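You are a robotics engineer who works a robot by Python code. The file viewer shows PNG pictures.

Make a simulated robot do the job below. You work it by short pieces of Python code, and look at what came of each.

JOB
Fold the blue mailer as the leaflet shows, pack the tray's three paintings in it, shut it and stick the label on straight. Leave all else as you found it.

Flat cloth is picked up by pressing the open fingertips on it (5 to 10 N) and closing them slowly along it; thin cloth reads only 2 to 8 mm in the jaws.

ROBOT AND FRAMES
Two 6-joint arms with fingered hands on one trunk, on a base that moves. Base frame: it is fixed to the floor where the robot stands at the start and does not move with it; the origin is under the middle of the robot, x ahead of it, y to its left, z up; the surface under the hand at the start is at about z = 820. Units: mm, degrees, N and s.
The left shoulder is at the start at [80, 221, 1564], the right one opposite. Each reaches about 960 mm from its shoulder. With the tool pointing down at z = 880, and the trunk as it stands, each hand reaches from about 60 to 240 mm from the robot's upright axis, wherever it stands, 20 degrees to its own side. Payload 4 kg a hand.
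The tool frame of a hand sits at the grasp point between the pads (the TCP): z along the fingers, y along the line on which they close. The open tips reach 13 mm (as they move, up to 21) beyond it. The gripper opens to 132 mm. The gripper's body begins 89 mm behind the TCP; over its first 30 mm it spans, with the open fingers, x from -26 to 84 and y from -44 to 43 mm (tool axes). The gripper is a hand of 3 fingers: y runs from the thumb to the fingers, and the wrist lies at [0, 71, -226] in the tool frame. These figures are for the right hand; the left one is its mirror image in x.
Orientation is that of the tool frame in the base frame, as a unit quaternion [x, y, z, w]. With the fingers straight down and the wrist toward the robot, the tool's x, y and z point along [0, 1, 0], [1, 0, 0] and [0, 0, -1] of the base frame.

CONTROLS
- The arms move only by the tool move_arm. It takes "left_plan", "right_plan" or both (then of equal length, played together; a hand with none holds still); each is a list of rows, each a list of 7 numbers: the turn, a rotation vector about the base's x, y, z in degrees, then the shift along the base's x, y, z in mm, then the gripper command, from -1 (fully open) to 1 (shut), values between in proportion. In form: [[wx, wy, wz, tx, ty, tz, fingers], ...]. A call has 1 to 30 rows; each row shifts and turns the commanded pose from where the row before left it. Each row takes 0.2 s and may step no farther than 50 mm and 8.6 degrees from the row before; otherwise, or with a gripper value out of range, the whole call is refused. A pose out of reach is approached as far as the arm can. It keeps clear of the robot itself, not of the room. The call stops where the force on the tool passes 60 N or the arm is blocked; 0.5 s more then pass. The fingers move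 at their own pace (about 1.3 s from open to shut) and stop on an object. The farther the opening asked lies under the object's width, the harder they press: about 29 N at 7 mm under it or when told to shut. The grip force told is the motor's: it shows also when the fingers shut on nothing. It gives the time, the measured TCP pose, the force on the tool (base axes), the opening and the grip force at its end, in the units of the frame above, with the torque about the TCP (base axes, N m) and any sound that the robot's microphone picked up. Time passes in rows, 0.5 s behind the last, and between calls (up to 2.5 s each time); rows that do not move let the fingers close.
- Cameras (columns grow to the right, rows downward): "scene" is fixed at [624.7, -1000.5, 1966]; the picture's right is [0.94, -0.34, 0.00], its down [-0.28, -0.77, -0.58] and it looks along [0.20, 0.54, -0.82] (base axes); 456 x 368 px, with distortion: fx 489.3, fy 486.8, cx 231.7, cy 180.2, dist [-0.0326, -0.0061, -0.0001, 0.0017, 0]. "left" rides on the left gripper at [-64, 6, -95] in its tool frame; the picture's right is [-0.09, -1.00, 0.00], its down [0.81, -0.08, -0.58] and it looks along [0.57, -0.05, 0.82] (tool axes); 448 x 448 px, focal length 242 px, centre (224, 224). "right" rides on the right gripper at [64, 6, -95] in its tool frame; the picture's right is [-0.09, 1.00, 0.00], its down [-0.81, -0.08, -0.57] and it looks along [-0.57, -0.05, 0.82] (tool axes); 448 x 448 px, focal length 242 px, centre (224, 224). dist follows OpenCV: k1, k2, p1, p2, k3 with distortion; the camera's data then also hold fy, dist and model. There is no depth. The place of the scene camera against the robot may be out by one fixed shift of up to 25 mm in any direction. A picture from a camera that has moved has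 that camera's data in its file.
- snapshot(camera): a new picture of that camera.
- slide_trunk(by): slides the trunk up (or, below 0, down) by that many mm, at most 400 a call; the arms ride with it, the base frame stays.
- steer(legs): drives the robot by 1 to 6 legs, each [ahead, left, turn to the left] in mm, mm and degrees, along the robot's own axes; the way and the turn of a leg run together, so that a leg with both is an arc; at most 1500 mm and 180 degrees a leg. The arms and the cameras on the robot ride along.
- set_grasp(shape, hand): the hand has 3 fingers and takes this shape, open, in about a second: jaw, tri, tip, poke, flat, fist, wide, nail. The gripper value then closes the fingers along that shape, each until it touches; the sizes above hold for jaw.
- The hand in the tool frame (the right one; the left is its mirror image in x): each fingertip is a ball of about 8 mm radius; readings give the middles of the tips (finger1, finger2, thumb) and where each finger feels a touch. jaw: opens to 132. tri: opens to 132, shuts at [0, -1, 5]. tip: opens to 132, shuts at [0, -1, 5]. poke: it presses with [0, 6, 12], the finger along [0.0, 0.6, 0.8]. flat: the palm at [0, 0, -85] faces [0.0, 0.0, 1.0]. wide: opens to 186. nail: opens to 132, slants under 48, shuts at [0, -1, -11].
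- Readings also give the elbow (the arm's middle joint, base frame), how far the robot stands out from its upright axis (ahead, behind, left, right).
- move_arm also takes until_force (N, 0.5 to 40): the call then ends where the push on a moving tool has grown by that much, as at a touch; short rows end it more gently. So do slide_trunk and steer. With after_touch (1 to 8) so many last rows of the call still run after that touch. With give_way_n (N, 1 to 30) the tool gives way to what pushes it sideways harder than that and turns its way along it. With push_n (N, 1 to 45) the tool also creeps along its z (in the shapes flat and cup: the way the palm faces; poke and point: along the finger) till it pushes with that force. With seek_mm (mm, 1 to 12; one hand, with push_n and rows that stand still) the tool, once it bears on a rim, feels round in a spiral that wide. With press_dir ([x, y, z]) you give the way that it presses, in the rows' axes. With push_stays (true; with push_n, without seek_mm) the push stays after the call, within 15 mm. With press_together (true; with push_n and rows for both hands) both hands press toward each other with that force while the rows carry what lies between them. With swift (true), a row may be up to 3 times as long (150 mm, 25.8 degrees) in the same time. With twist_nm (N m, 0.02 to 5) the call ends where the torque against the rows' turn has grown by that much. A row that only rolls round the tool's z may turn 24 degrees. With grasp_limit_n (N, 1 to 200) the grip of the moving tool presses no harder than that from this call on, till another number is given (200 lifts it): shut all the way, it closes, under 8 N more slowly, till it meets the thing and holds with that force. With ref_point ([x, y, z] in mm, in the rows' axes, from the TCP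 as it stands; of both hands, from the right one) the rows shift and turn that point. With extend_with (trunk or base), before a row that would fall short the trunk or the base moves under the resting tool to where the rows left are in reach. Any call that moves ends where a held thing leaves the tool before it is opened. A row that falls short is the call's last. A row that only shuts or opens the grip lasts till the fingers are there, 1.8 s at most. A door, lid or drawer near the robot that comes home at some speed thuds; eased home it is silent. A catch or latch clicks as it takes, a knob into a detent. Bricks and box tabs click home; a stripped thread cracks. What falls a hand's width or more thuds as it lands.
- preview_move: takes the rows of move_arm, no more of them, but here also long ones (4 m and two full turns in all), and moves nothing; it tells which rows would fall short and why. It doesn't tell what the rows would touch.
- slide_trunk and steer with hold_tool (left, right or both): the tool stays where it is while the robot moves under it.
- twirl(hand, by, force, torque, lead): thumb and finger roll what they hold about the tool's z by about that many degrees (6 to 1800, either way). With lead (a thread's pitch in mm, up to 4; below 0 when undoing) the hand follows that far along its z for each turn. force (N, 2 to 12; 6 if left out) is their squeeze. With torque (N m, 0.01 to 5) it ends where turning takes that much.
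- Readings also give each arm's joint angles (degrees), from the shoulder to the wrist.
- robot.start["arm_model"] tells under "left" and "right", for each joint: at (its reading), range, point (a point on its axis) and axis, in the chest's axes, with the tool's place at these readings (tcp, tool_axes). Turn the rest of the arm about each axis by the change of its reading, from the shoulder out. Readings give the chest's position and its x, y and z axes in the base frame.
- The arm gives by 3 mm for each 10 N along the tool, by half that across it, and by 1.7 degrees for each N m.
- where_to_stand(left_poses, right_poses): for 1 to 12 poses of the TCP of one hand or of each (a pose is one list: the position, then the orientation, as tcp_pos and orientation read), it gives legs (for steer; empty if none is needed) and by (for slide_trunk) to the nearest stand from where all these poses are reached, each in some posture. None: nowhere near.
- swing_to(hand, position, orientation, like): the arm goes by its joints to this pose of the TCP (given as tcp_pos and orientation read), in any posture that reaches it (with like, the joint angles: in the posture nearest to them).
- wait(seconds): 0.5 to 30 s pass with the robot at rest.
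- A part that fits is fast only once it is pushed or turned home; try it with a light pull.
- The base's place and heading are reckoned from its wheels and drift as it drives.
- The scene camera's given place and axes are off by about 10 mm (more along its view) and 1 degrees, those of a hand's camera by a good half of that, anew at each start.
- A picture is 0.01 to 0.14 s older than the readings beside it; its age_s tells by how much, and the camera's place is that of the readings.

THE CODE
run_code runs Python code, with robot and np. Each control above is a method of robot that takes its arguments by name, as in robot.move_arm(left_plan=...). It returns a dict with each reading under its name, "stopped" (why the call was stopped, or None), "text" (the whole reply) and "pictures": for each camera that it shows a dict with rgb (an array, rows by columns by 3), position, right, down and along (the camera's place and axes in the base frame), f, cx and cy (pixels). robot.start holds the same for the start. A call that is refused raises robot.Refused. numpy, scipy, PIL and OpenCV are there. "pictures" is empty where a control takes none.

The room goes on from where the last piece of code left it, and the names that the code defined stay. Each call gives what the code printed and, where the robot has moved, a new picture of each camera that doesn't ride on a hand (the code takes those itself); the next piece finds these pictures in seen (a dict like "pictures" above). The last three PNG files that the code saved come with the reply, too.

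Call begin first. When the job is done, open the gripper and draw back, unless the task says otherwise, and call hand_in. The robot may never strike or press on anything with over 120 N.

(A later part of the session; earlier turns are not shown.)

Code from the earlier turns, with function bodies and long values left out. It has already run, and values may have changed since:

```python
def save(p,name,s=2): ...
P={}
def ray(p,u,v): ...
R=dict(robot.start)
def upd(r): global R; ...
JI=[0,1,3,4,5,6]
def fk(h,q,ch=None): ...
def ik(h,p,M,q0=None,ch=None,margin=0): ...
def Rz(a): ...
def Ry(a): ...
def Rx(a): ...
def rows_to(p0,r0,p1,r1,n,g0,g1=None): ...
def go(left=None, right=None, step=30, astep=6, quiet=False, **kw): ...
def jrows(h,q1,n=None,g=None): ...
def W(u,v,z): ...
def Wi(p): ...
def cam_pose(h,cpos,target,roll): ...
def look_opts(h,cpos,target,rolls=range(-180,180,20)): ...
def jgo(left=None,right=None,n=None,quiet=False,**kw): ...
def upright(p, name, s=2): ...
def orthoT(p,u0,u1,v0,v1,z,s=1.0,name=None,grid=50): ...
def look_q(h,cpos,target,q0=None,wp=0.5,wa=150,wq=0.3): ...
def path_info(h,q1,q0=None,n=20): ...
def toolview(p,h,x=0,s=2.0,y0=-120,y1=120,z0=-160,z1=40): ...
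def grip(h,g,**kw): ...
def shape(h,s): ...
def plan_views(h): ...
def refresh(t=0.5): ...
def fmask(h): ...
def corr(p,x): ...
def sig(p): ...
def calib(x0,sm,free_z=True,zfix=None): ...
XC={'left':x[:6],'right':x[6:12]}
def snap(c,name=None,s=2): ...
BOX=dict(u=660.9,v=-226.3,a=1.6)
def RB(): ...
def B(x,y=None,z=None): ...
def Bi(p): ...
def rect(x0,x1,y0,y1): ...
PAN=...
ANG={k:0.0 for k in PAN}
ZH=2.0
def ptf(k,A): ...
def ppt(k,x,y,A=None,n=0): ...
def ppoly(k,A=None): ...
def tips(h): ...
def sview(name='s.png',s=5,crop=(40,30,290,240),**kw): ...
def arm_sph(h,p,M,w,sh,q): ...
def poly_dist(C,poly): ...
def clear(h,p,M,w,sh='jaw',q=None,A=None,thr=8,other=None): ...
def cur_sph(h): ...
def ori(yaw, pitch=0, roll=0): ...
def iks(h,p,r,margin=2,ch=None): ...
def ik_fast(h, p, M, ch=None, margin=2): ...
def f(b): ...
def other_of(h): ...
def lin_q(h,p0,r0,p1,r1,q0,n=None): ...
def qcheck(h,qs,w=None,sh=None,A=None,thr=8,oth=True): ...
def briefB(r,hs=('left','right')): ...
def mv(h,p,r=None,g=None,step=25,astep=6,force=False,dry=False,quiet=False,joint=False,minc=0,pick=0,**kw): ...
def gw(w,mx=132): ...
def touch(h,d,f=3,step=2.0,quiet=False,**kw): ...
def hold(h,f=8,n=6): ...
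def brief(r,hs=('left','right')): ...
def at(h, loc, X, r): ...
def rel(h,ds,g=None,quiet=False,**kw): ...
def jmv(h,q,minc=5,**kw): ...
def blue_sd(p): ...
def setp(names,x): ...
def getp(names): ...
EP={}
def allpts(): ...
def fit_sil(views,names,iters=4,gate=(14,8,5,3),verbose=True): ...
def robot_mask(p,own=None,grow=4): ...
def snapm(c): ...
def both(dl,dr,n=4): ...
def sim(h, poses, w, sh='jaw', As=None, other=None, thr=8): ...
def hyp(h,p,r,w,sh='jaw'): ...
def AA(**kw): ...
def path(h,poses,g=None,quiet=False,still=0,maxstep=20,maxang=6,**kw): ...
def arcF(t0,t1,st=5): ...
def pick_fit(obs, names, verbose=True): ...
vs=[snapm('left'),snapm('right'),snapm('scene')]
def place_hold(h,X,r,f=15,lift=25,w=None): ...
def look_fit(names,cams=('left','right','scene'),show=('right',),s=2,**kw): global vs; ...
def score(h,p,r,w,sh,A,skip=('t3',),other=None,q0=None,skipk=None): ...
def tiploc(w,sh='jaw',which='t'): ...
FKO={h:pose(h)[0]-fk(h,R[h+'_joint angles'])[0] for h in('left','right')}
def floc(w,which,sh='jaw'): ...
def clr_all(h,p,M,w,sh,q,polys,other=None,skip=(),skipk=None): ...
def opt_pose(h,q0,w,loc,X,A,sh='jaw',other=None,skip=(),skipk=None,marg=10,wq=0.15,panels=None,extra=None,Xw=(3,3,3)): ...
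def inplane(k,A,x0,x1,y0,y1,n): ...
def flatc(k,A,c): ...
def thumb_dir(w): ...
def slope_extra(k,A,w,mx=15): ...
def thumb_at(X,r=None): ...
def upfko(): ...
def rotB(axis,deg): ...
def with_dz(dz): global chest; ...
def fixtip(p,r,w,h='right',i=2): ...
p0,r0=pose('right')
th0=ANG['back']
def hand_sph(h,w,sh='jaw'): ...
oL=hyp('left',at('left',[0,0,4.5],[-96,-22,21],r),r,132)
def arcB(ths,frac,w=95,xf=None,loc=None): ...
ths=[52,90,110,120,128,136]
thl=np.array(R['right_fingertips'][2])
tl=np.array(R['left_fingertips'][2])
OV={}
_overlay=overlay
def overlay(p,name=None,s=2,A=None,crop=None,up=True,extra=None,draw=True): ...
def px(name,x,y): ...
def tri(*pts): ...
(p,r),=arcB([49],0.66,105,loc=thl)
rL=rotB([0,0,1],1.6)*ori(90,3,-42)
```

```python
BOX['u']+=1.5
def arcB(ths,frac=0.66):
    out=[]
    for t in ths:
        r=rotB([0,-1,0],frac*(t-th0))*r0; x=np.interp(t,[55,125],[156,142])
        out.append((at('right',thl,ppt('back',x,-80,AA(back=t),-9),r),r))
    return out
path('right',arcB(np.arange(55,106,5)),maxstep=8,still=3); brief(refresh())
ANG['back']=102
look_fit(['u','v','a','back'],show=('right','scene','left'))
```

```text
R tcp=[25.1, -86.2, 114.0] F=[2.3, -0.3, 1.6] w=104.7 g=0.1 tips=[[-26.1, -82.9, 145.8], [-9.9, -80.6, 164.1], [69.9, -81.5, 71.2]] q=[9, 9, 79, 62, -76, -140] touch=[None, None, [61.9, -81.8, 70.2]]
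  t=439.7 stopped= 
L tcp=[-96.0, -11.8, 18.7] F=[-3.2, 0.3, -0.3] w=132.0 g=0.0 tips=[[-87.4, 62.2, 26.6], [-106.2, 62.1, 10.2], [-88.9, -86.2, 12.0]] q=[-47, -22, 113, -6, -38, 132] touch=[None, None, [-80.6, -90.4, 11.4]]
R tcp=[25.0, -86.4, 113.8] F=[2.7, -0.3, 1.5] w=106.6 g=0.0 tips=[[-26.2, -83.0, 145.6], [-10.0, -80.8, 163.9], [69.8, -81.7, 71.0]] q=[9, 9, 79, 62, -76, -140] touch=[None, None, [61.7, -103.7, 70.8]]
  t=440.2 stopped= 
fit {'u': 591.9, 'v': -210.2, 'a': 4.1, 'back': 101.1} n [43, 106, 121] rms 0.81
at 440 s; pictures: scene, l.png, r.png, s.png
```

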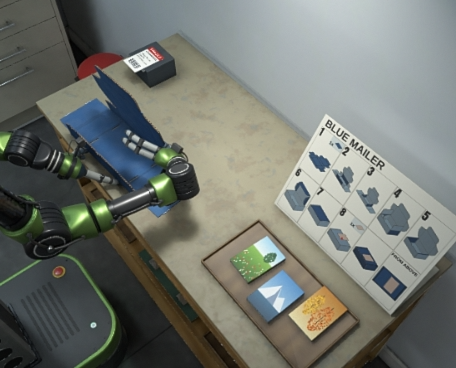

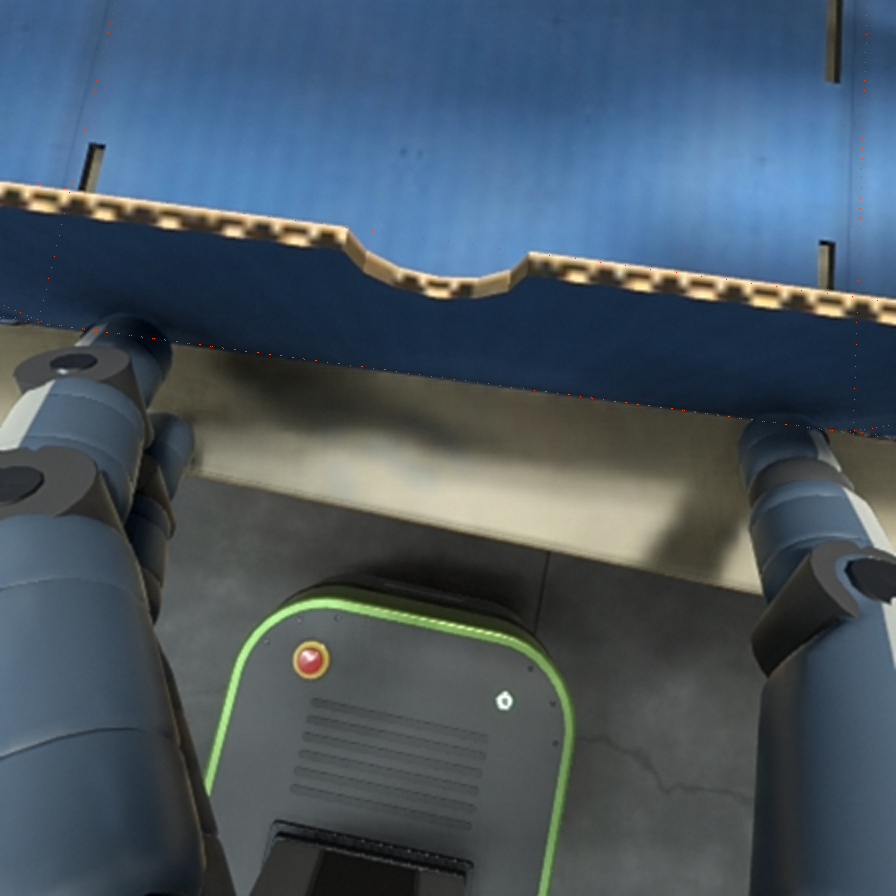

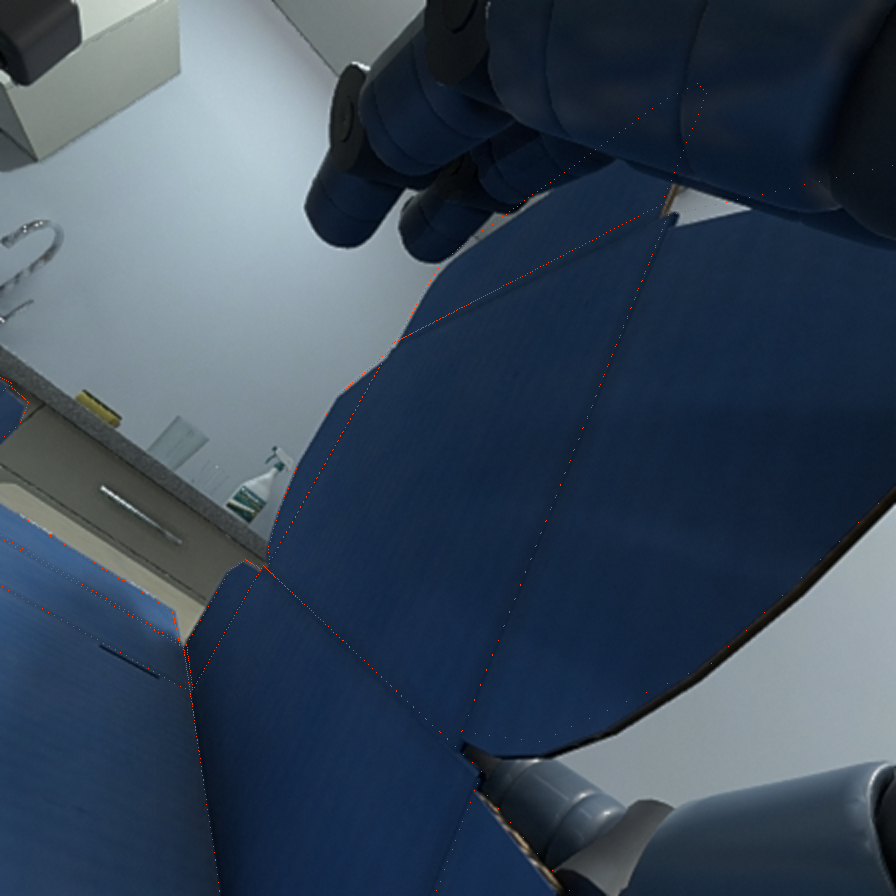

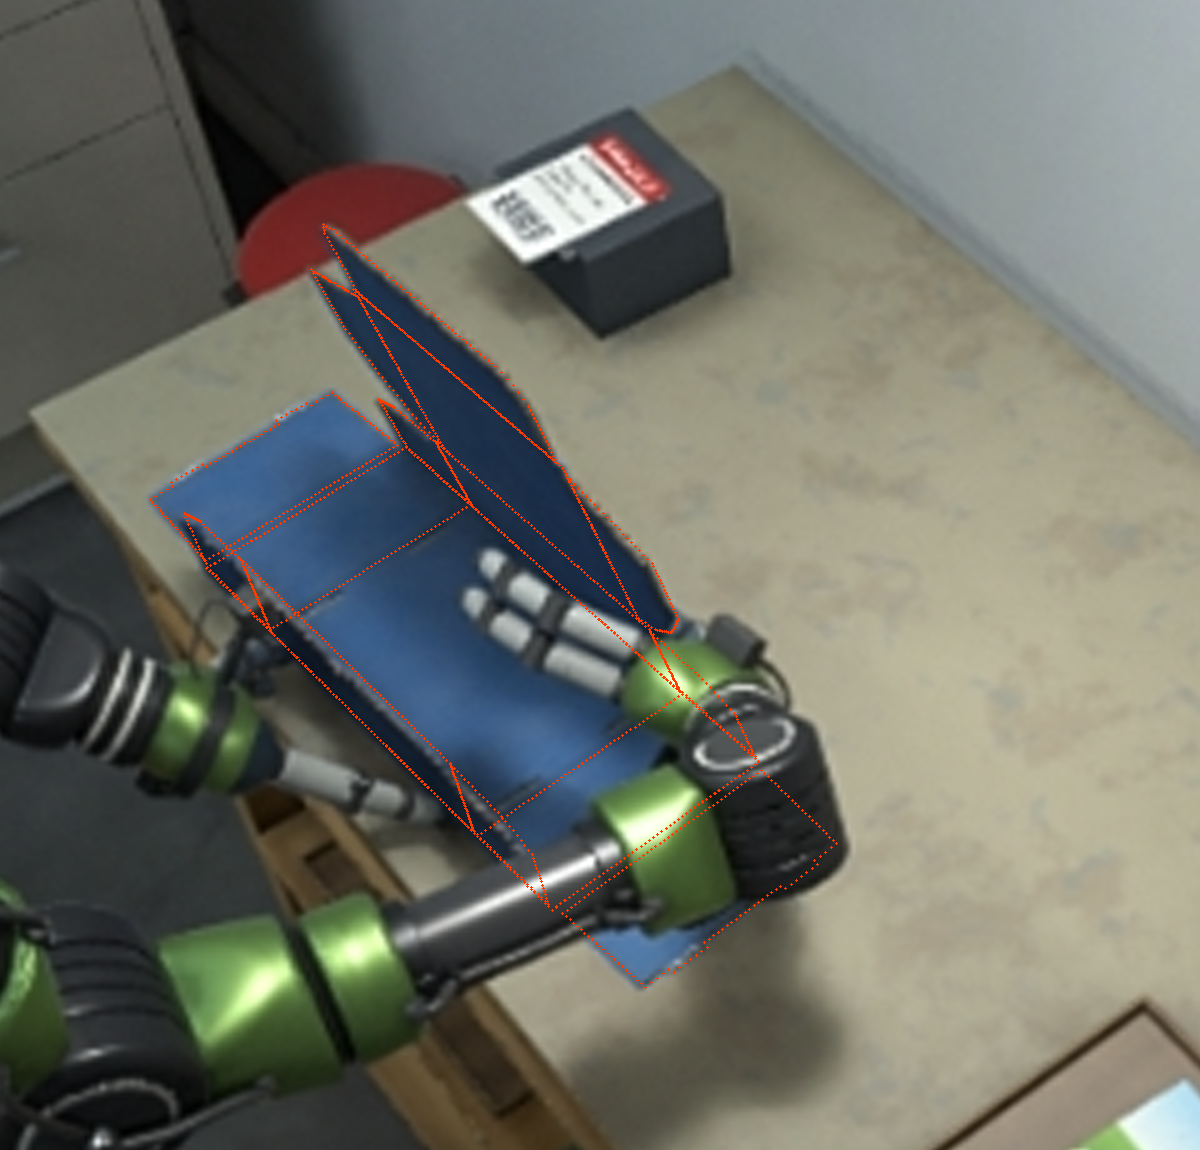

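```python
path('right',arcB(np.arange(108,133,4)),maxstep=8,still=3); brief(refresh())
ANG['back']=129
look_fit(['u','v','a','back'],show=('right',))
path('right',arcB(np.arange(128,74,-4)),maxstep=8,still=6)
ANG['back']=87
look_fit(['u','v','a','back'],show=('scene',)); overlay(vs[1],'r2.png',2)
```

```text
R tcp=[-13.9, -87.5, 84.6] F=[1.7, -0.2, 3.5] w=106.1 g=0.1 tips=[[-72.4, -84.8, 99.3], [-62.5, -82.1, 121.6], [41.7, -82.3, 57.4]] q=[11, 2, 80, 73, -70, -163] touch=[None, None, [36.6, -81.7, 53.6]]
  t=442.7 stopped= 
L tcp=[-94.1, -8.8, 18.1] F=[-2.6, 0.2, 0.1] w=131.4 g=0.0 tips=[[-86.1, 65.3, 26.2], [-104.8, 65.1, 9.8], [-86.9, -82.6, 11.8]] q=[-47, -21, 112, -6, -38, 132] touch=[None, None, [-77.8, -90.9, 9.8]]
R tcp=[-14.0, -87.2, 84.5] F=[1.3, 0.3, 3.5] w=104.0 g=0.0 tips=[[-72.5, -84.6, 99.2], [-62.6, -81.9, 121.5], [41.6, -82.0, 57.4]] q=[11, 2, 80, 73, -70, -163] touch=[None, None, [35.9, -82.1, 53.5]]
  t=443.2 stopped= 
fit {'u': 594.5, 'v': -211.9, 'a': 2.3, 'back': 129.5} n [43, 144, 176] rms 0.69
R tcp=[77.1, -85.5, 125.6] F=[-0.1, 0.0, -0.2] w=106.0 g=0.0 tips=[[39.8, -83.6, 173.0], [61.1, -80.2, 184.6], [104.4, -80.0, 70.1]] q=[8, 21, 67, 54, -85, -123]
  t=447.3 stopped= 
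fit {'u': 597.1, 'v': -212.1, 'a': 2.3, 'back': 87.4} n [47, 86, 161] rms 0.81
at 447 s; pictures: scene, r.png, s.png, r2.png
```

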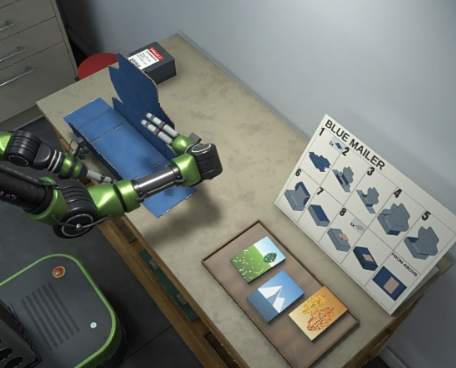

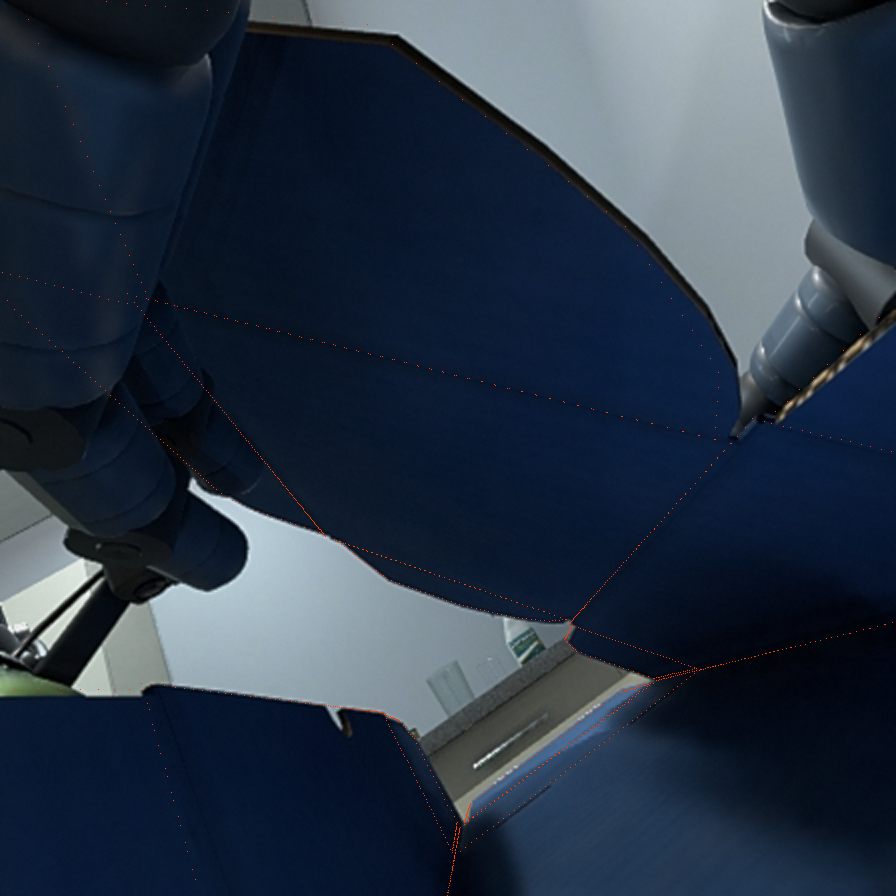

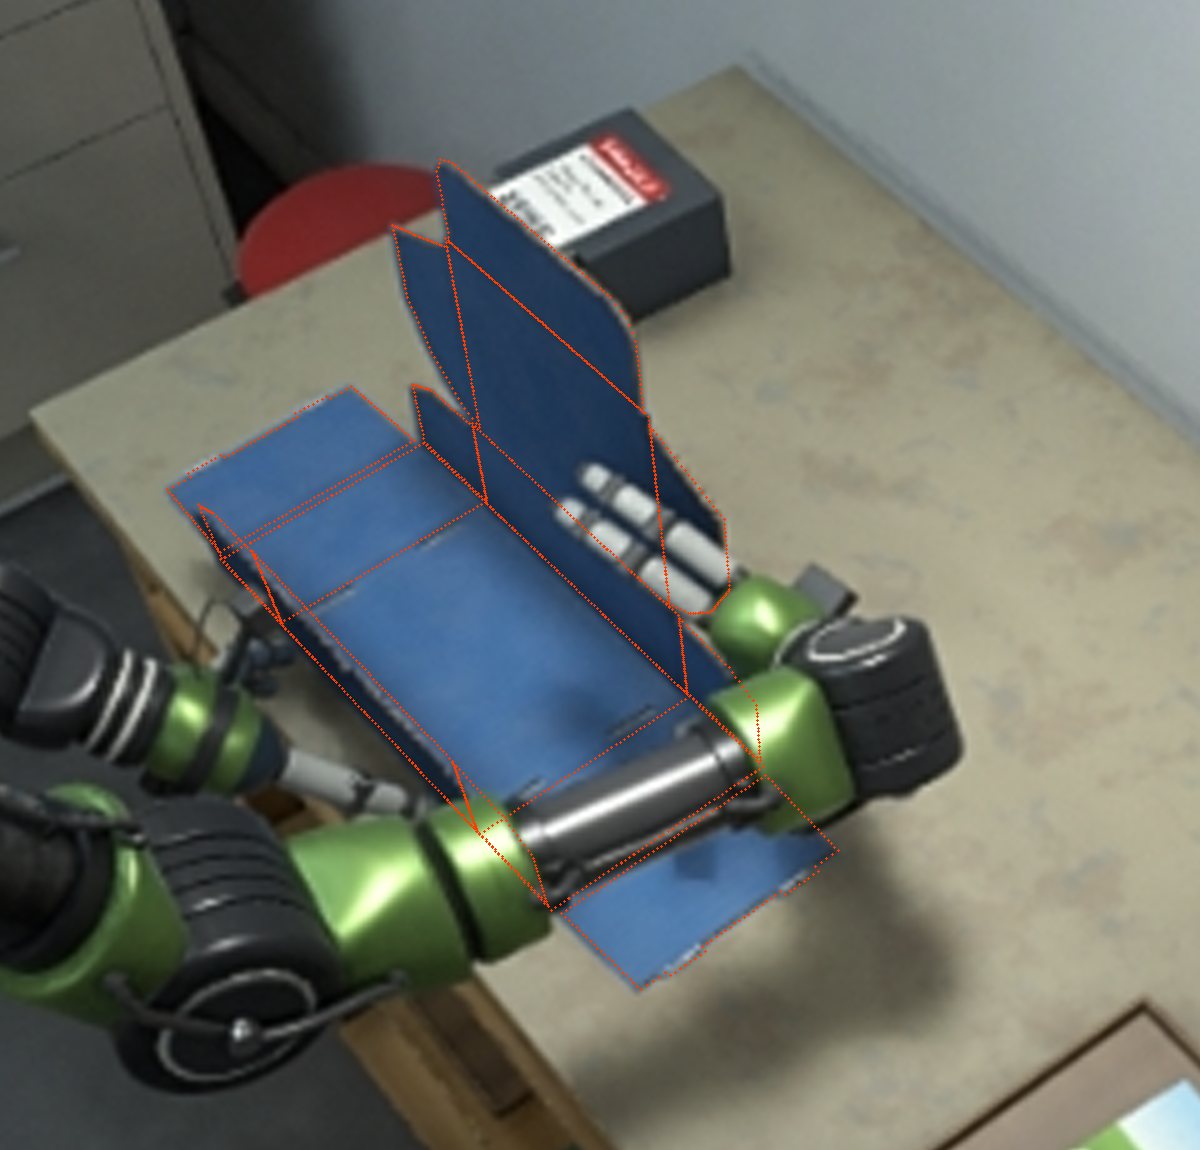

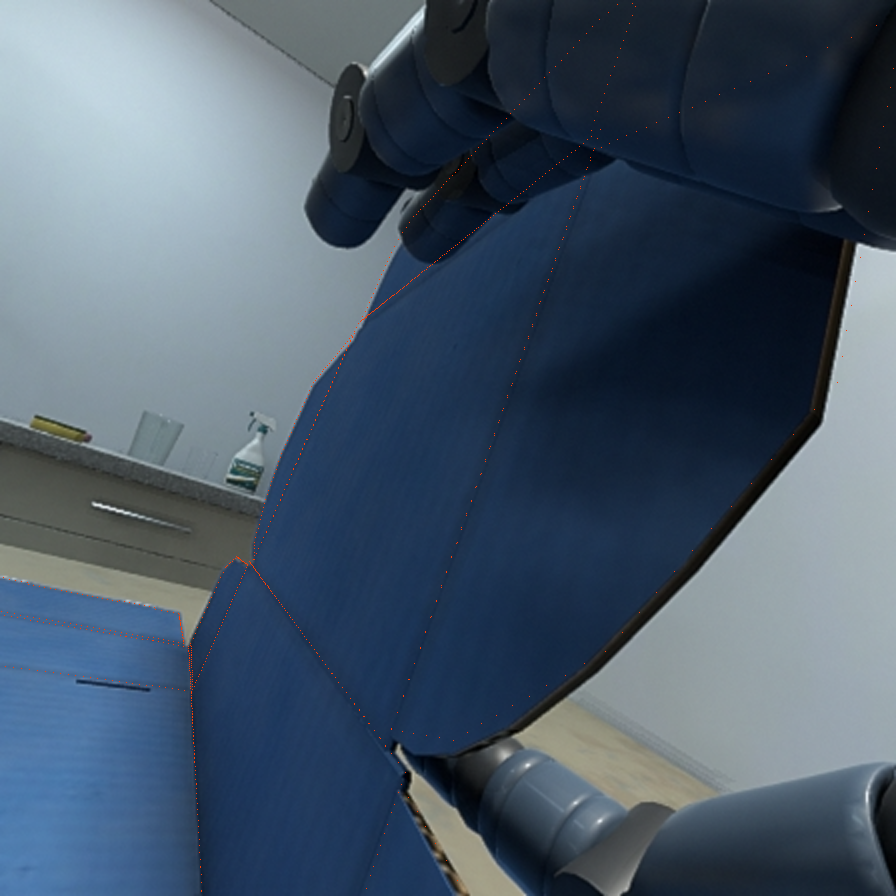

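```python
rel('right',[[0,-12,0]]*9,quiet=True)
rel('right',[[-15,-3,14]]*8)
rel('left',[[-8,0,0]]*3+[[0,0,20]]*7,quiet=True)
r=upd(robot.slide_trunk(by=60)); refresh(); upfko()
PAN['wingL']=(PAN['wingL'][0],PAN['wingL'][1],PAN['wingL'][2],[(150,97),(152,108),(161,122),(180,139),(215,158),(221,160),(270,160),(293,97)])
PAN['wingR']=(PAN['wingR'][0],PAN['wingR'][1],PAN['wingR'][2],[(a,-b) for a,b in PAN['wingL'][3]])
for k in('wingL','wingR'):
    pl=np.array(PAN[k][3],float); e=[]
    for i in range(len(pl)):
        a,b=pl[i],pl[(i+1)%len(pl)]; n=max(1,int(np.linalg.norm(b-a)/7)); e+= [a+(b-a)*(j+0.5)/n for j in range(n)]
    EP[k]=np.c_[np.array(e),np.full(len(e),ZH)]
def eval_arc(h,r,w,loc,pts,As,skipk,other=None,skip=('t3',),sh='jaw',need=0):
    worst=(99,'',''); q=None; qs=[]
    for X,A in zip(pts,As):
        rr=r(A) if callable(r) else r
        p=at(h,loc,X,rr); o=ik_fast(h,p-FKO[h],rr.as_matrix(),margin=6)
        if not o: return None
        qn=o[0] if q is None else min(o,key=lambda a:np.abs(a-q).max())
        if q is not None and np.abs(qn-q).max()>40: return None
        q=qn; qs.append(q)
        d,inf=clr_all(h,p,rr.as_matrix(),w,sh,q,{k:ppoly(k,A) for k in PAN},other,skip,skipk)
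        if inf[0]<worst[0]: worst=inf
        if worst[0]<need: return None
    return worst,qs[0].round().astype(int)[JI].tolist(),qs[-1].round().astype(int)[JI].tolist()
def ear_pt(k,t,A=None,rho=52,hz=36):
    A=dict(A or ANG); A[k]=t; s=1 if k[-1]=='L' else -1; f=-1 if k[0]=='f' else 1
    return ppt(k,f*(77+hz),s*(106+rho),A,-10.5),A
oL=hyp('left',B(-3,45,17),ori(170,0),50)
for k,A0 in(('feR',AA()),('beR',AA(feR=90))):
    out=[]; PA=[ear_pt(k,t,A0) for t in(-5,45,90,135)]
    for yaw in range(-180,180,30):
        for pitch in(15,30,45):
            for roll in(-40,-20,0,20,40):
                e=eval_arc('right',ori(yaw,pitch,roll),132,tiploc(132),[a for a,b in PA],[b for a,b in PA],(k,),oL)
                if e: out.append((e[0],yaw,pitch,roll,e[1],e[2]))
    out.sort(key=lambda t:-t[0][0]); print(k)
    for o in out[:6]: print('  ',o)
```

```text
R tcp=[-47.5, -218.5, 238.9] F=[-0.6, 0.3, 0.2] w=106.0 g=0.0 tips=[[-84.8, -216.2, 286.3], [-63.4, -213.0, 297.9], [-20.3, -213.2, 183.3]] q=[28, 11, 100, 59, -114, -115]
  t=451.7 stopped= 
feR
   ((4.1, 'feR', 't2'), 150, 15, -40, [9, -29, 116, 33, -52, -166], [-12, -20, 110, 15, -46, -138])
   ((3.4, 'feR', 't2'), 120, 45, -40, [15, -22, 112, 35, -69, -147], [-4, -15, 107, 26, -61, -127])
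   ((2.7, 'feR', 't2'), 150, 15, -20, [-10, -24, 120, 0, -65, -139], [-23, -12, 111, -8, -69, -124])
   ((2.6, 'feR', 't2'), 120, 30, -40, [2, -30, 118, 17, -50, -127], [-18, -20, 112, 0, -51, -101])
   ((2.4, 'feR', 't2'), 120, 30, -20, [-9, -19, 119, -1, -77, -112], [-22, -8, 109, -6, -80, -100])
   ((1.1, 'wingR', 'f3'), 0, 45, 40, [18, -12, 104, 40, -100, -15], [2, -6, 99, 40, -90, -2])
beR
   ((3.9, 'beR', 't2'), -180, 30, -40, [9, 25, 60, -139, 84, -13], [1, 12, 79, -140, 83, -3])
   ((2.6, 'beR', 't2'), -150, 15, -20, [3, 19, 74, 30, -84, 147], [-6, 9, 88, 28, -83, 158])
   ((1.8, 'beR', 't2'), 150, 45, -40, [10, 21, 65, -140, 81, 10], [2, 9, 82, -141, 79, 20])
at 456 s; pictures: scene
```

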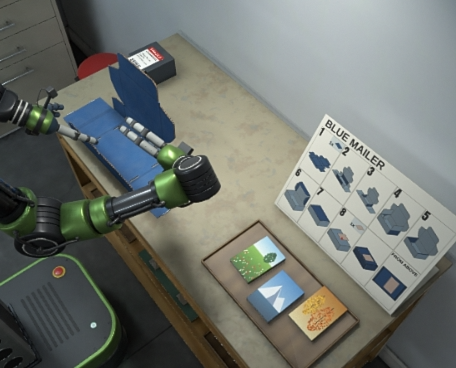

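```python
grip('right',-1); thl=np.array(R['right_fingertips'][2])
mv('left',B(-60,70,170),ori(120,0)); grip('left',gw(50))
mv('left',B(-8,45,150),ori(168,0))
look_fit(['u','v','a','back'],show=('left',))
mv('left',B(-5,45,26),ori(168,0),minc=-2); touch('left',[0,0,-16],3,1.5,quiet=True); hold('left',12)
rE=ori(120,30,-25)
PA=[ear_pt('feR',t) for t in(-12,45,90,135)]
print(eval_arc('right',rE,132,thl,[a for a,b in PA],[b for a,b in PA],('feR',),cur_sph('left'),('t3','t2')))
X0=ear_pt('feR',-14)[0]
mv('right',at('right',thl,X0+[0,-30,110],rE),rE)
mv('right',at('right',thl,X0,rE),rE)
def ear_arc(h,k,r,t0,t1,loc,st=8,**kw):
    return path(h,[(at(h,loc,ear_pt(k,t)[0],r),r) for t in np.linspace(t0,t1,int(abs(t1-t0)/st)+2)],maxstep=10,still=3,**kw)
ear_arc('right','feR',rE,-10,133,thl)
ANG['feR']=131; look_fit(None,show=('right','scene'))
```

```text
L tcp=[-58.3, 70.4, 170.6] F=[-0.2, 0.1, 0.2] w=131.8 g=0.0 tips=[[-84.6, 140.4, 165.4], [-106.2, 128.0, 165.5], [-20.9, 6.2, 167.1]] q=[-13, -4, 123, 26, -87, 143]
  t=459.2 stopped= 
  joint clear: {'lid': (-5.4, 't3'), 'tuck': (-8.7, 'f2'), 'wingL': (5.8, 'f3')} [ -23.    1.  114.   -9.  -76. -167.]
Traceback (most recent call last):
  File "code79", line 4, in <module>
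    mv('left',B(-8,45,150),ori(168,0))
    ~~^^^^^^^^^^^^^^^^^^^^^^^^^^^^^^^^
  File "code31", line 40, in mv
    if not force and any(v[0]<minc for v in c.values()): raise Exception('path too close '+str(c))
                                                         ^^^^^^^^^^^^^^^^^^^^^^^^^^^^^^^^^^^^^^^^^
Exception: path too close {'lid': (-5.4, 't3'), 'tuck': (-8.7, 'f2'), 'wingL': (5.8, 'f3')}
at 461 s; pictures: scene
```

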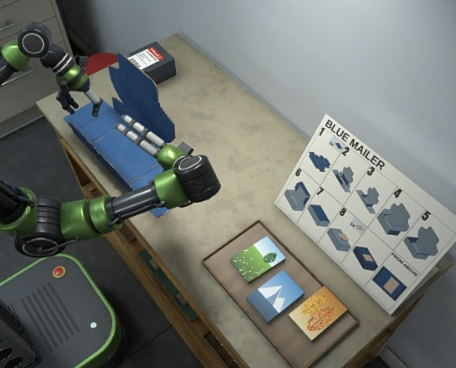

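```python
rH=ori(128,0)
sim('left',[(B(-12,42,17),rH),(B(-12,42,100),rH)],50,thr=15)
mv('left',B(-14,42,130),rH)
look_fit(['u','v','a','back'],show=('left',))
mv('left',B(-12,42,26),rH,minc=-2); touch('left',[0,0,-16],3,1.5,quiet=True); hold('left',12)
rE=ori(120,30,-25)
PA=[ear_pt('feR',t) for t in(-12,45,90,135)]
print(eval_arc('right',rE,132,thl,[a for a,b in PA],[b for a,b in PA],('feR',),cur_sph('left'),('t3','t2'),need=-50))
X0=ear_pt('feR',-14)[0]
mv('right',at('right',thl,X0+[0,-30,110],rE),rE,dry=True)
```

```text
0 [-12.  42.  17.] [-16  -1  94  24 -60 141] {'base': (0.7, 'f3'), 'front': (10.0, 'f1'), 'table': (3.7, 'f3')}
1 [-12.  42. 100.] [-16   0 107  21 -73 147] {}
L tcp=[-12.9, 40.8, 127.6] F=[0.1, -0.4, -0.7] w=49.7 g=0.0 tips=[[-23.6, 73.7, 123.5], [-42.5, 59.7, 123.0], [7.9, 13.9, 123.0]] q=[-17, 1, 110, 21, -77, 149]
  t=462.4 stopped= 
fit {'u': 598.6, 'v': -213.4, 'a': 1.6, 'back': 88.2} n [50, 114, 152] rms 1.31
L tcp=[-15.1, 42.6, 27.7] F=[-0.1, -1.3, 0.0] w=49.7 g=0.0 tips=[[-26.2, 75.3, 23.4], [-44.8, 61.0, 22.9], [6.1, 15.9, 23.3]] q=[-16, -1, 95, 23, -61, 142]
  t=463.8 stopped= 
L tcp=[-15.2, 41.7, 18.0] F=[-2.0, 0.2, 11.3] w=49.4 g=0.0 tips=[[-27.3, 75.3, 13.6], [-45.0, 60.1, 13.2], [6.1, 15.0, 13.6]] q=[-17, 0, 93, 24, -59, 142] touch=[[-27.4, 75.5, 2.8], [-45.1, 59.4, 2.5], [7.5, 12.3, 3.2]]
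  t=467.5 stopped= {'left_still pressing with': 12}
((6.7, 'other', 'f3'), [-8, -23, 120, 1, -70, -112], [-21, -11, 110, -5, -73, -99])
  joint clear: {} [  -0.  -21.  137.    4.  -90. -119.]
at 468 s; pictures: scene, l.png
```

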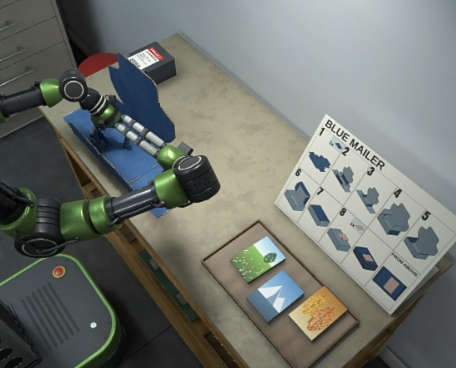

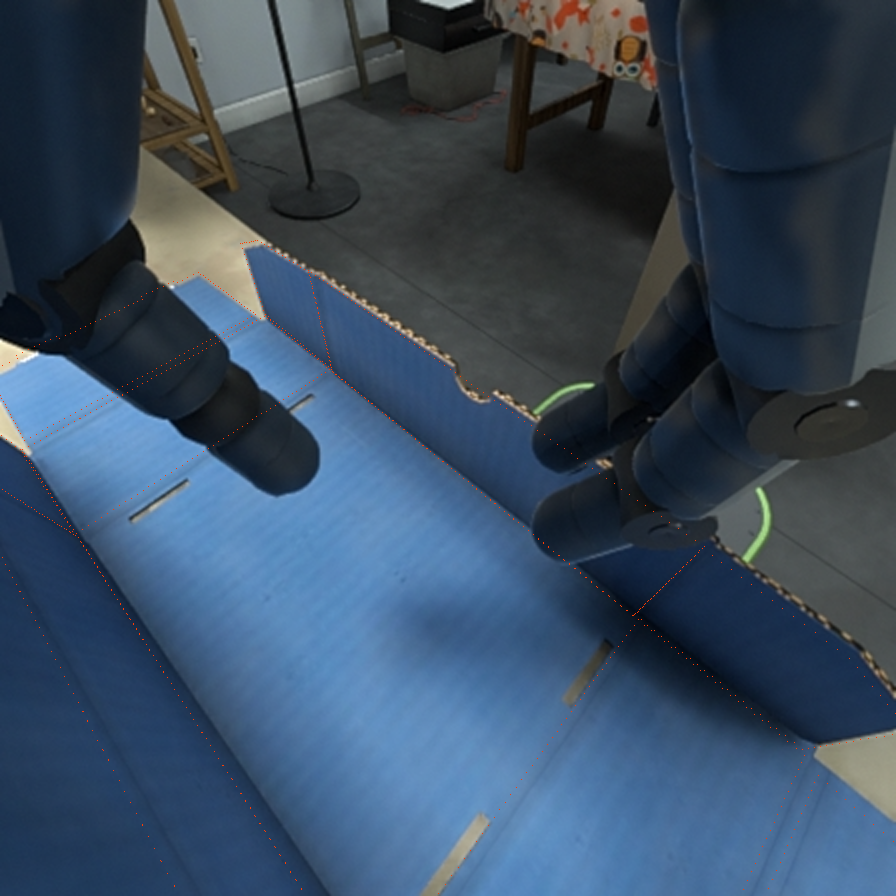

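```python
pick_fit([(*px('l.png',588,675),'base',(-41,103.5)),(*px('l.png',160,500),'base',(41,-103.5)),(*px('l.png',331,370),'base',(-77,-107)),(*px('l.png',638,616),'base',(-77,107)),(*px('l.png',488,818),'base',(25.5,103.5))],['u','v','a'])
SSH=np.zeros(3) # scene shift du,dv,dyaw about the box
def snap(c,name=None,s=2):
    r=robot.snapshot(camera=c); p=corr(r['pictures'][c],XC[c])
    if c=='scene':
        o=W(600,-220,820); Q=Rz(SSH[2]); p['position']=Q.apply(p['position']-o)+o+W(SSH[0],SSH[1],0)
        for k in('right','down','along'): p[k]=Q.apply(p[k])
    P[c]=p
    if name: save(p,name,s)
    return p
def recal_scene(extra=()):
    b=dict(BOX); A=dict(ANG); fit_sil([snapm('scene')],['u','v','a']+list(extra))
    SSH[:]+=[b['u']-BOX['u'],b['v']-BOX['v'],b['a']-BOX['a']]; BOX.update(b); print('SSH',SSH.round(1))
recal_scene(['back'])
X0=ear_pt('feR',-14)[0]
mv('right',at('right',thl,X0+[10,-30,100],rE),rE)
mv('right',at('right',thl,X0,rE),rE)
def ear_arc(h,k,r,t0,t1,loc,st=8,**kw):
    return path(h,[(at(h,loc,ear_pt(k,t)[0],r),r) for t in np.linspace(t0,t1,int(abs(t1-t0)/st)+2)],maxstep=10,still=3,**kw)
ear_arc('right','feR',rE,-10,130,thl)
ANG['feR']=130; look_fit(None,show=('right','scene','left'))
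```

```text
{'u': 596.4, 'v': -210.7, 'a': 2.6} [-1.   1.5  2.3  1.2 -1.1 -0.9 -2.4  1.4  1.8 -1.5]
fit {'u': 594.1, 'v': -213.7, 'a': 1.7, 'back': 87.6} n [172] rms 0.38
SSH [2.3 3.1 0.9]
R tcp=[-136.5, -138.0, 175.6] F=[0.4, 0.1, 0.5] w=131.9 g=0.0 tips=[[-190.1, -91.8, 200.1], [-172.7, -81.1, 209.6], [-89.8, -184.4, 139.1]] q=[0, -19, 134, 4, -88, -119]
  t=471.0 stopped= {'left_still pressing with': 12}
R tcp=[-147.7, -107.4, 73.1] F=[0.3, -0.7, -1.0] w=131.9 g=0.2 tips=[[-201.0, -60.8, 97.7], [-183.5, -50.1, 106.9], [-101.5, -154.1, 36.6]] q=[-8, -24, 120, 1, -70, -112]
  t=472.8 stopped= {'left_still pressing with': 12}
R tcp=[-77.1, -32.5, 75.4] F=[0.2, -1.2, 0.2] w=131.9 g=0.0 tips=[[-130.3, 14.1, 100.1], [-112.7, 24.7, 109.5], [-30.9, -79.2, 38.8]] q=[-20, -11, 110, -5, -73, -99] touch=[None, None, [-37.1, -72.7, 38.3]]
  t=477.3 stopped= {'left_still pressing with': 12}
at 478 s; pictures: scene, l.png, r.png, s.png
```

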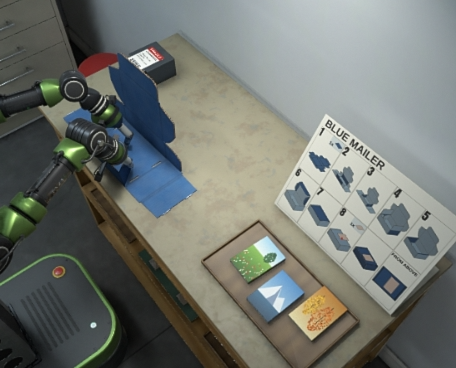

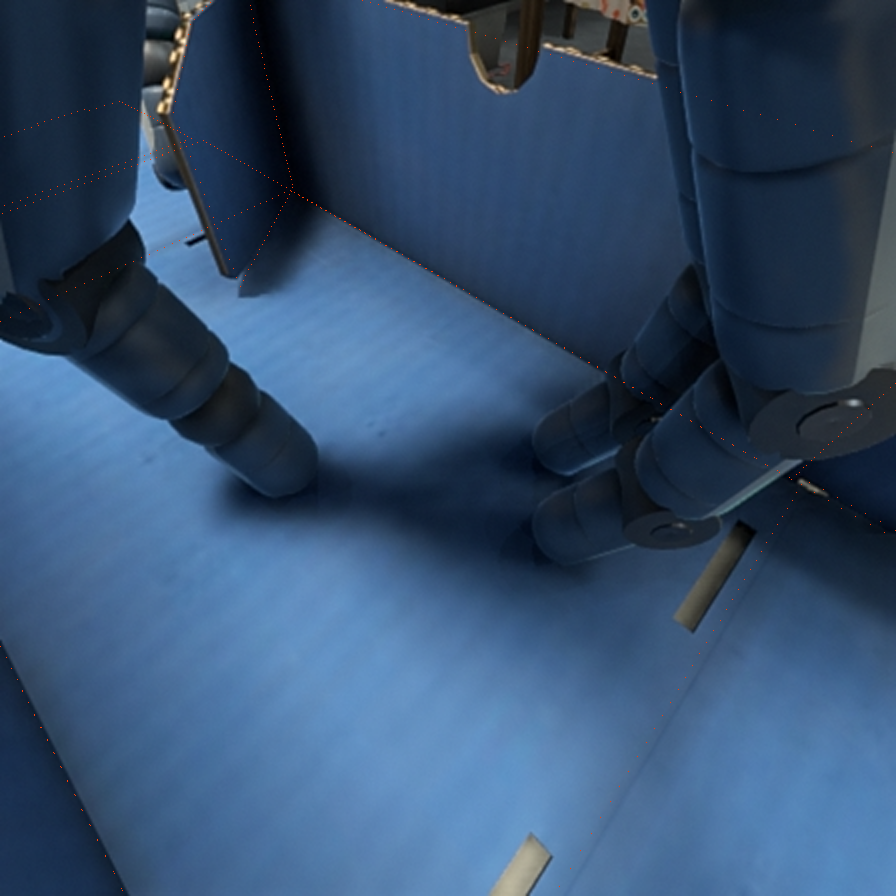

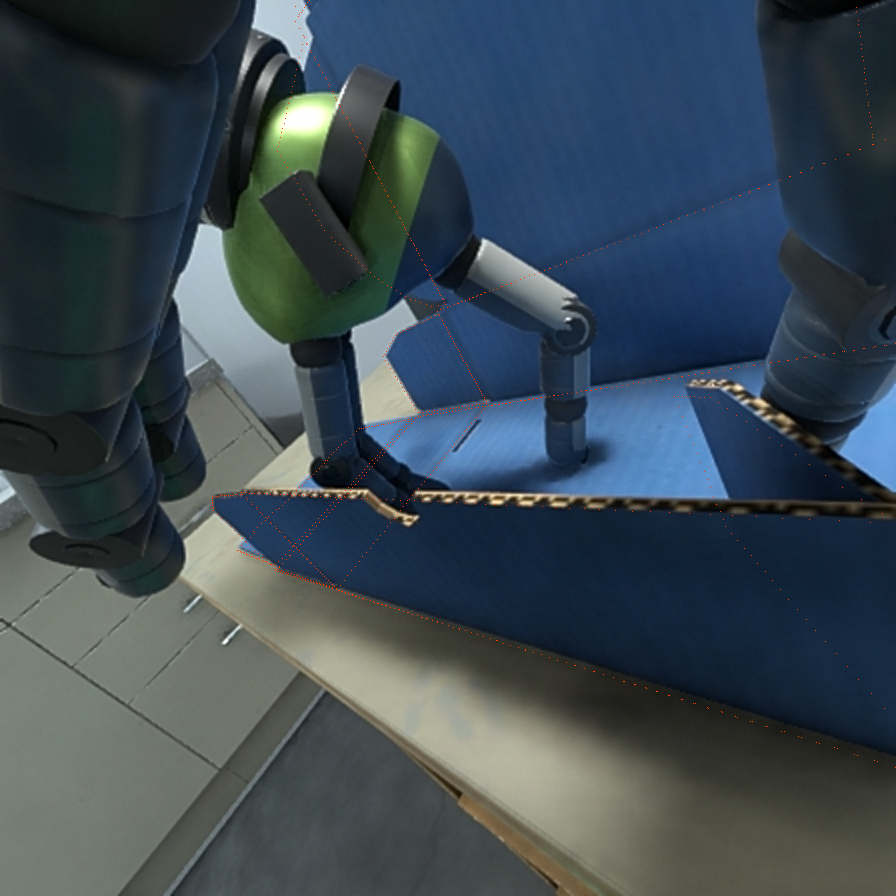

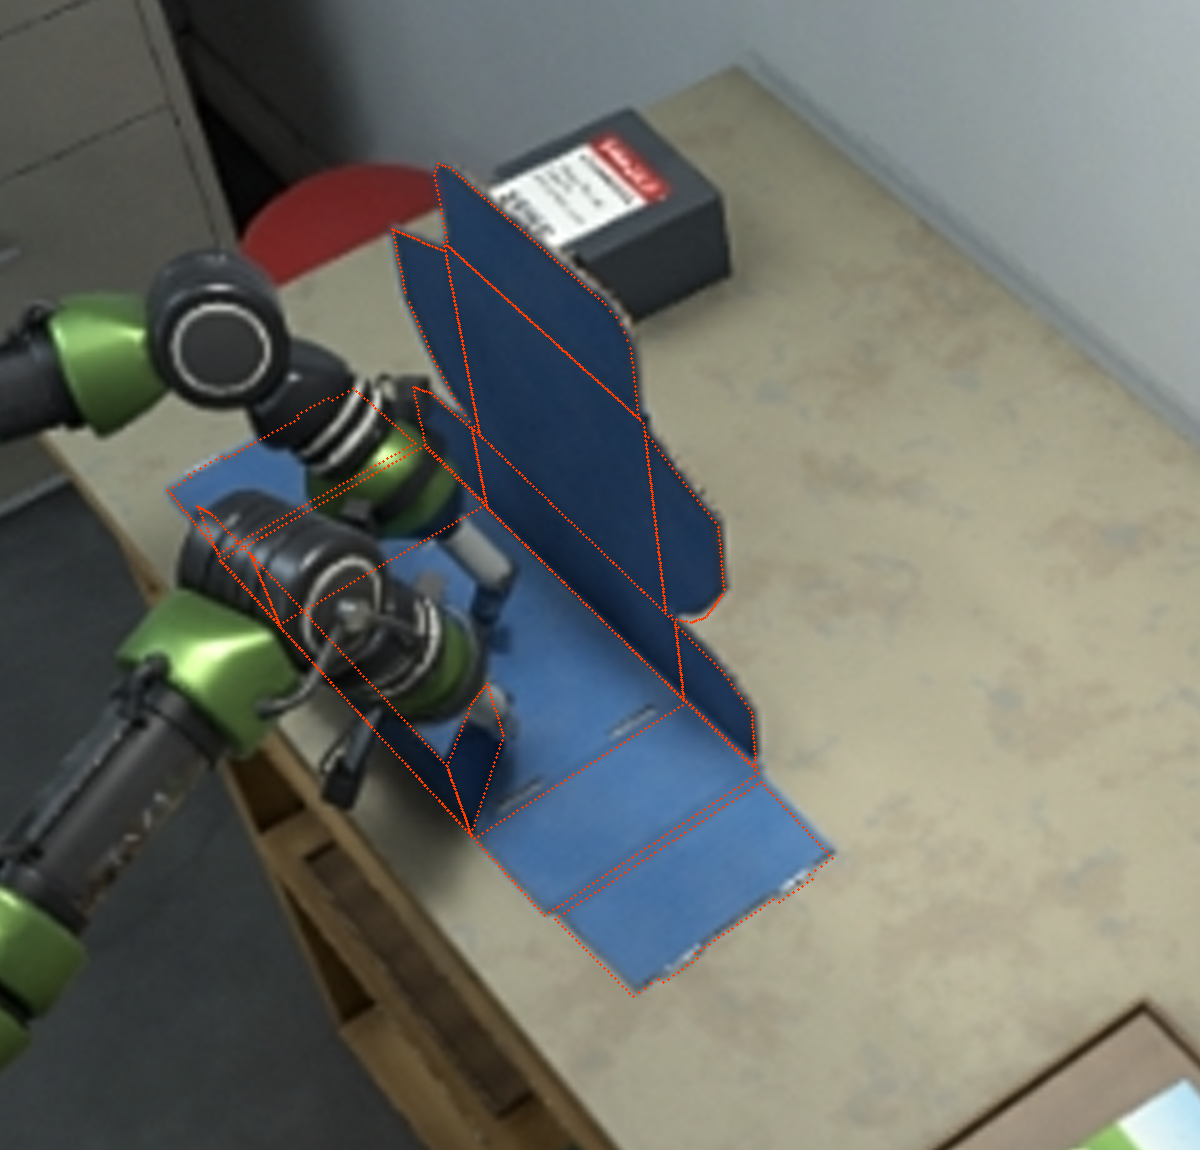

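```python
ear_arc('right','feR',rE,130,135,thl,quiet=True)
ear_arc('right','feR',rE,130,65,thl)
ANG['feR']=88; look_fit(None,show=('right','left'))
```

```text
R tcp=[-82.0, -89.4, 76.2] F=[-0.1, -0.1, -0.6] w=131.0 g=0.0 tips=[[-135.4, -43.3, 101.4], [-117.9, -32.6, 110.7], [-35.7, -135.7, 39.1]] q=[-10, -13, 112, 0, -72, -110]
  t=481.9 stopped= {'left_still pressing with': 12}
at 482 s; pictures: scene, l.png, r.png
```

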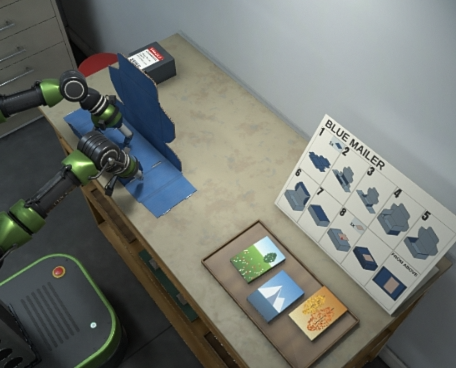

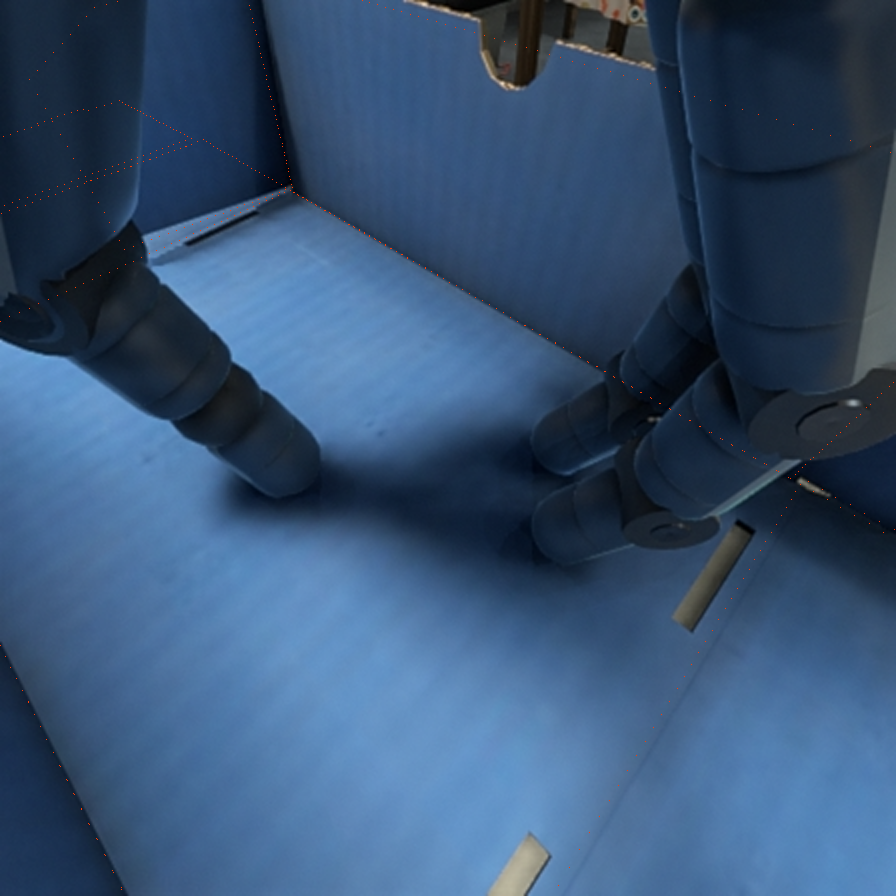

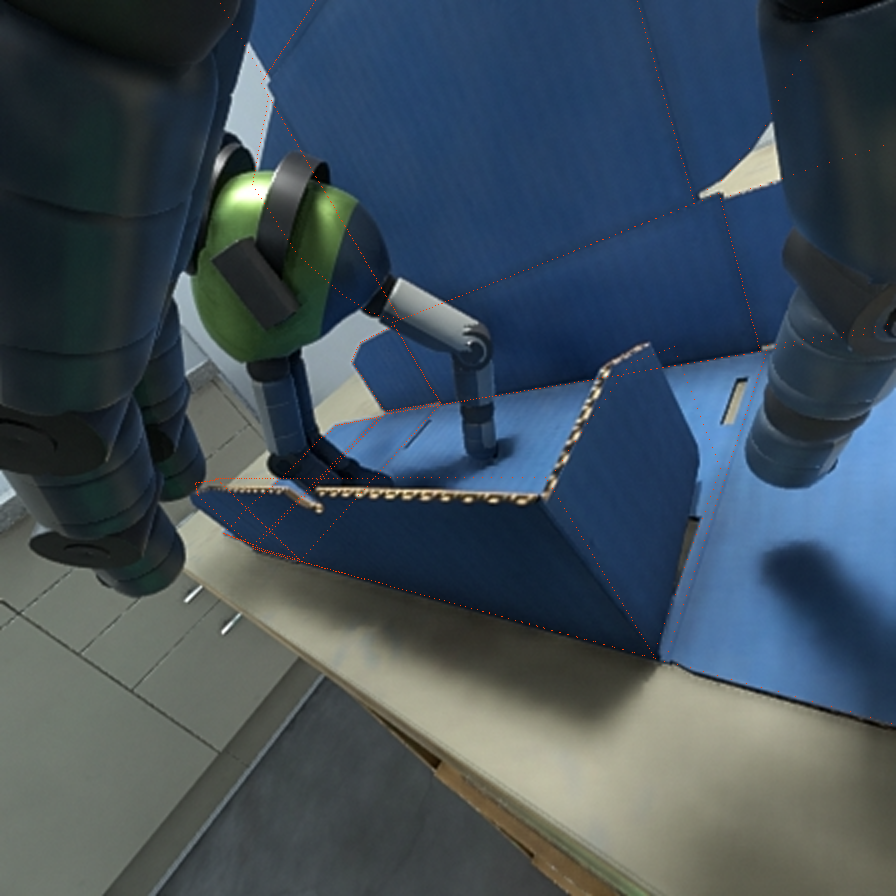

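```python
ANG['feR']=91
rel('right',[[0,-14,14]]*9,quiet=True)
rE2=ori(-150,18,-22)
PA=[ear_pt('beR',t) for t in(-14,20,45,90,135)]
print(eval_arc('right',rE2,132,thl,[a for a,b in PA],[b for a,b in PA],('beR',),cur_sph('left'),('t3','t2'),need=-50))
X0=ear_pt('beR',-16)[0]
mv('right',at('right',thl,X0+[-50,-130,130],rE2),rE2)
mv('right',at('right',thl,X0+[4,-60,15],rE2),rE2)
mv('right',at('right',thl,X0,rE2),rE2,dry=True)
overlay(snap('right'),'r.png',2)
```

```text
((0.7, 'wingR', 'cam'), [3, 24, 67, 30, -85, 147], [-6, 12, 84, 29, -86, 158])
R tcp=[-3.4, -327.6, 191.4] F=[0.2, 0.6, 0.8] w=131.0 g=0.0 tips=[[-57.0, -378.4, 204.1], [-68.1, -360.5, 212.2], [52.3, -283.5, 166.7]] q=[18, 23, 90, 33, -112, 146]
  t=494.2 stopped= {'left_still pressing with': 12}
R tcp=[50.8, -258.9, 76.3] F=[0.1, 0.6, -0.6] w=131.0 g=0.0 tips=[[-2.3, -310.2, 88.7], [-13.7, -292.5, 96.8], [106.1, -214.1, 51.9]] q=[9, 26, 66, 31, -89, 142]
  t=495.9 stopped= {'left_still pressing with': 12}
  lin clear: {'wingR': (-1.2, 'cam')} [  2.  24.  67.  30. -85. 148.]
at 496 s; pictures: scene, r.png
```

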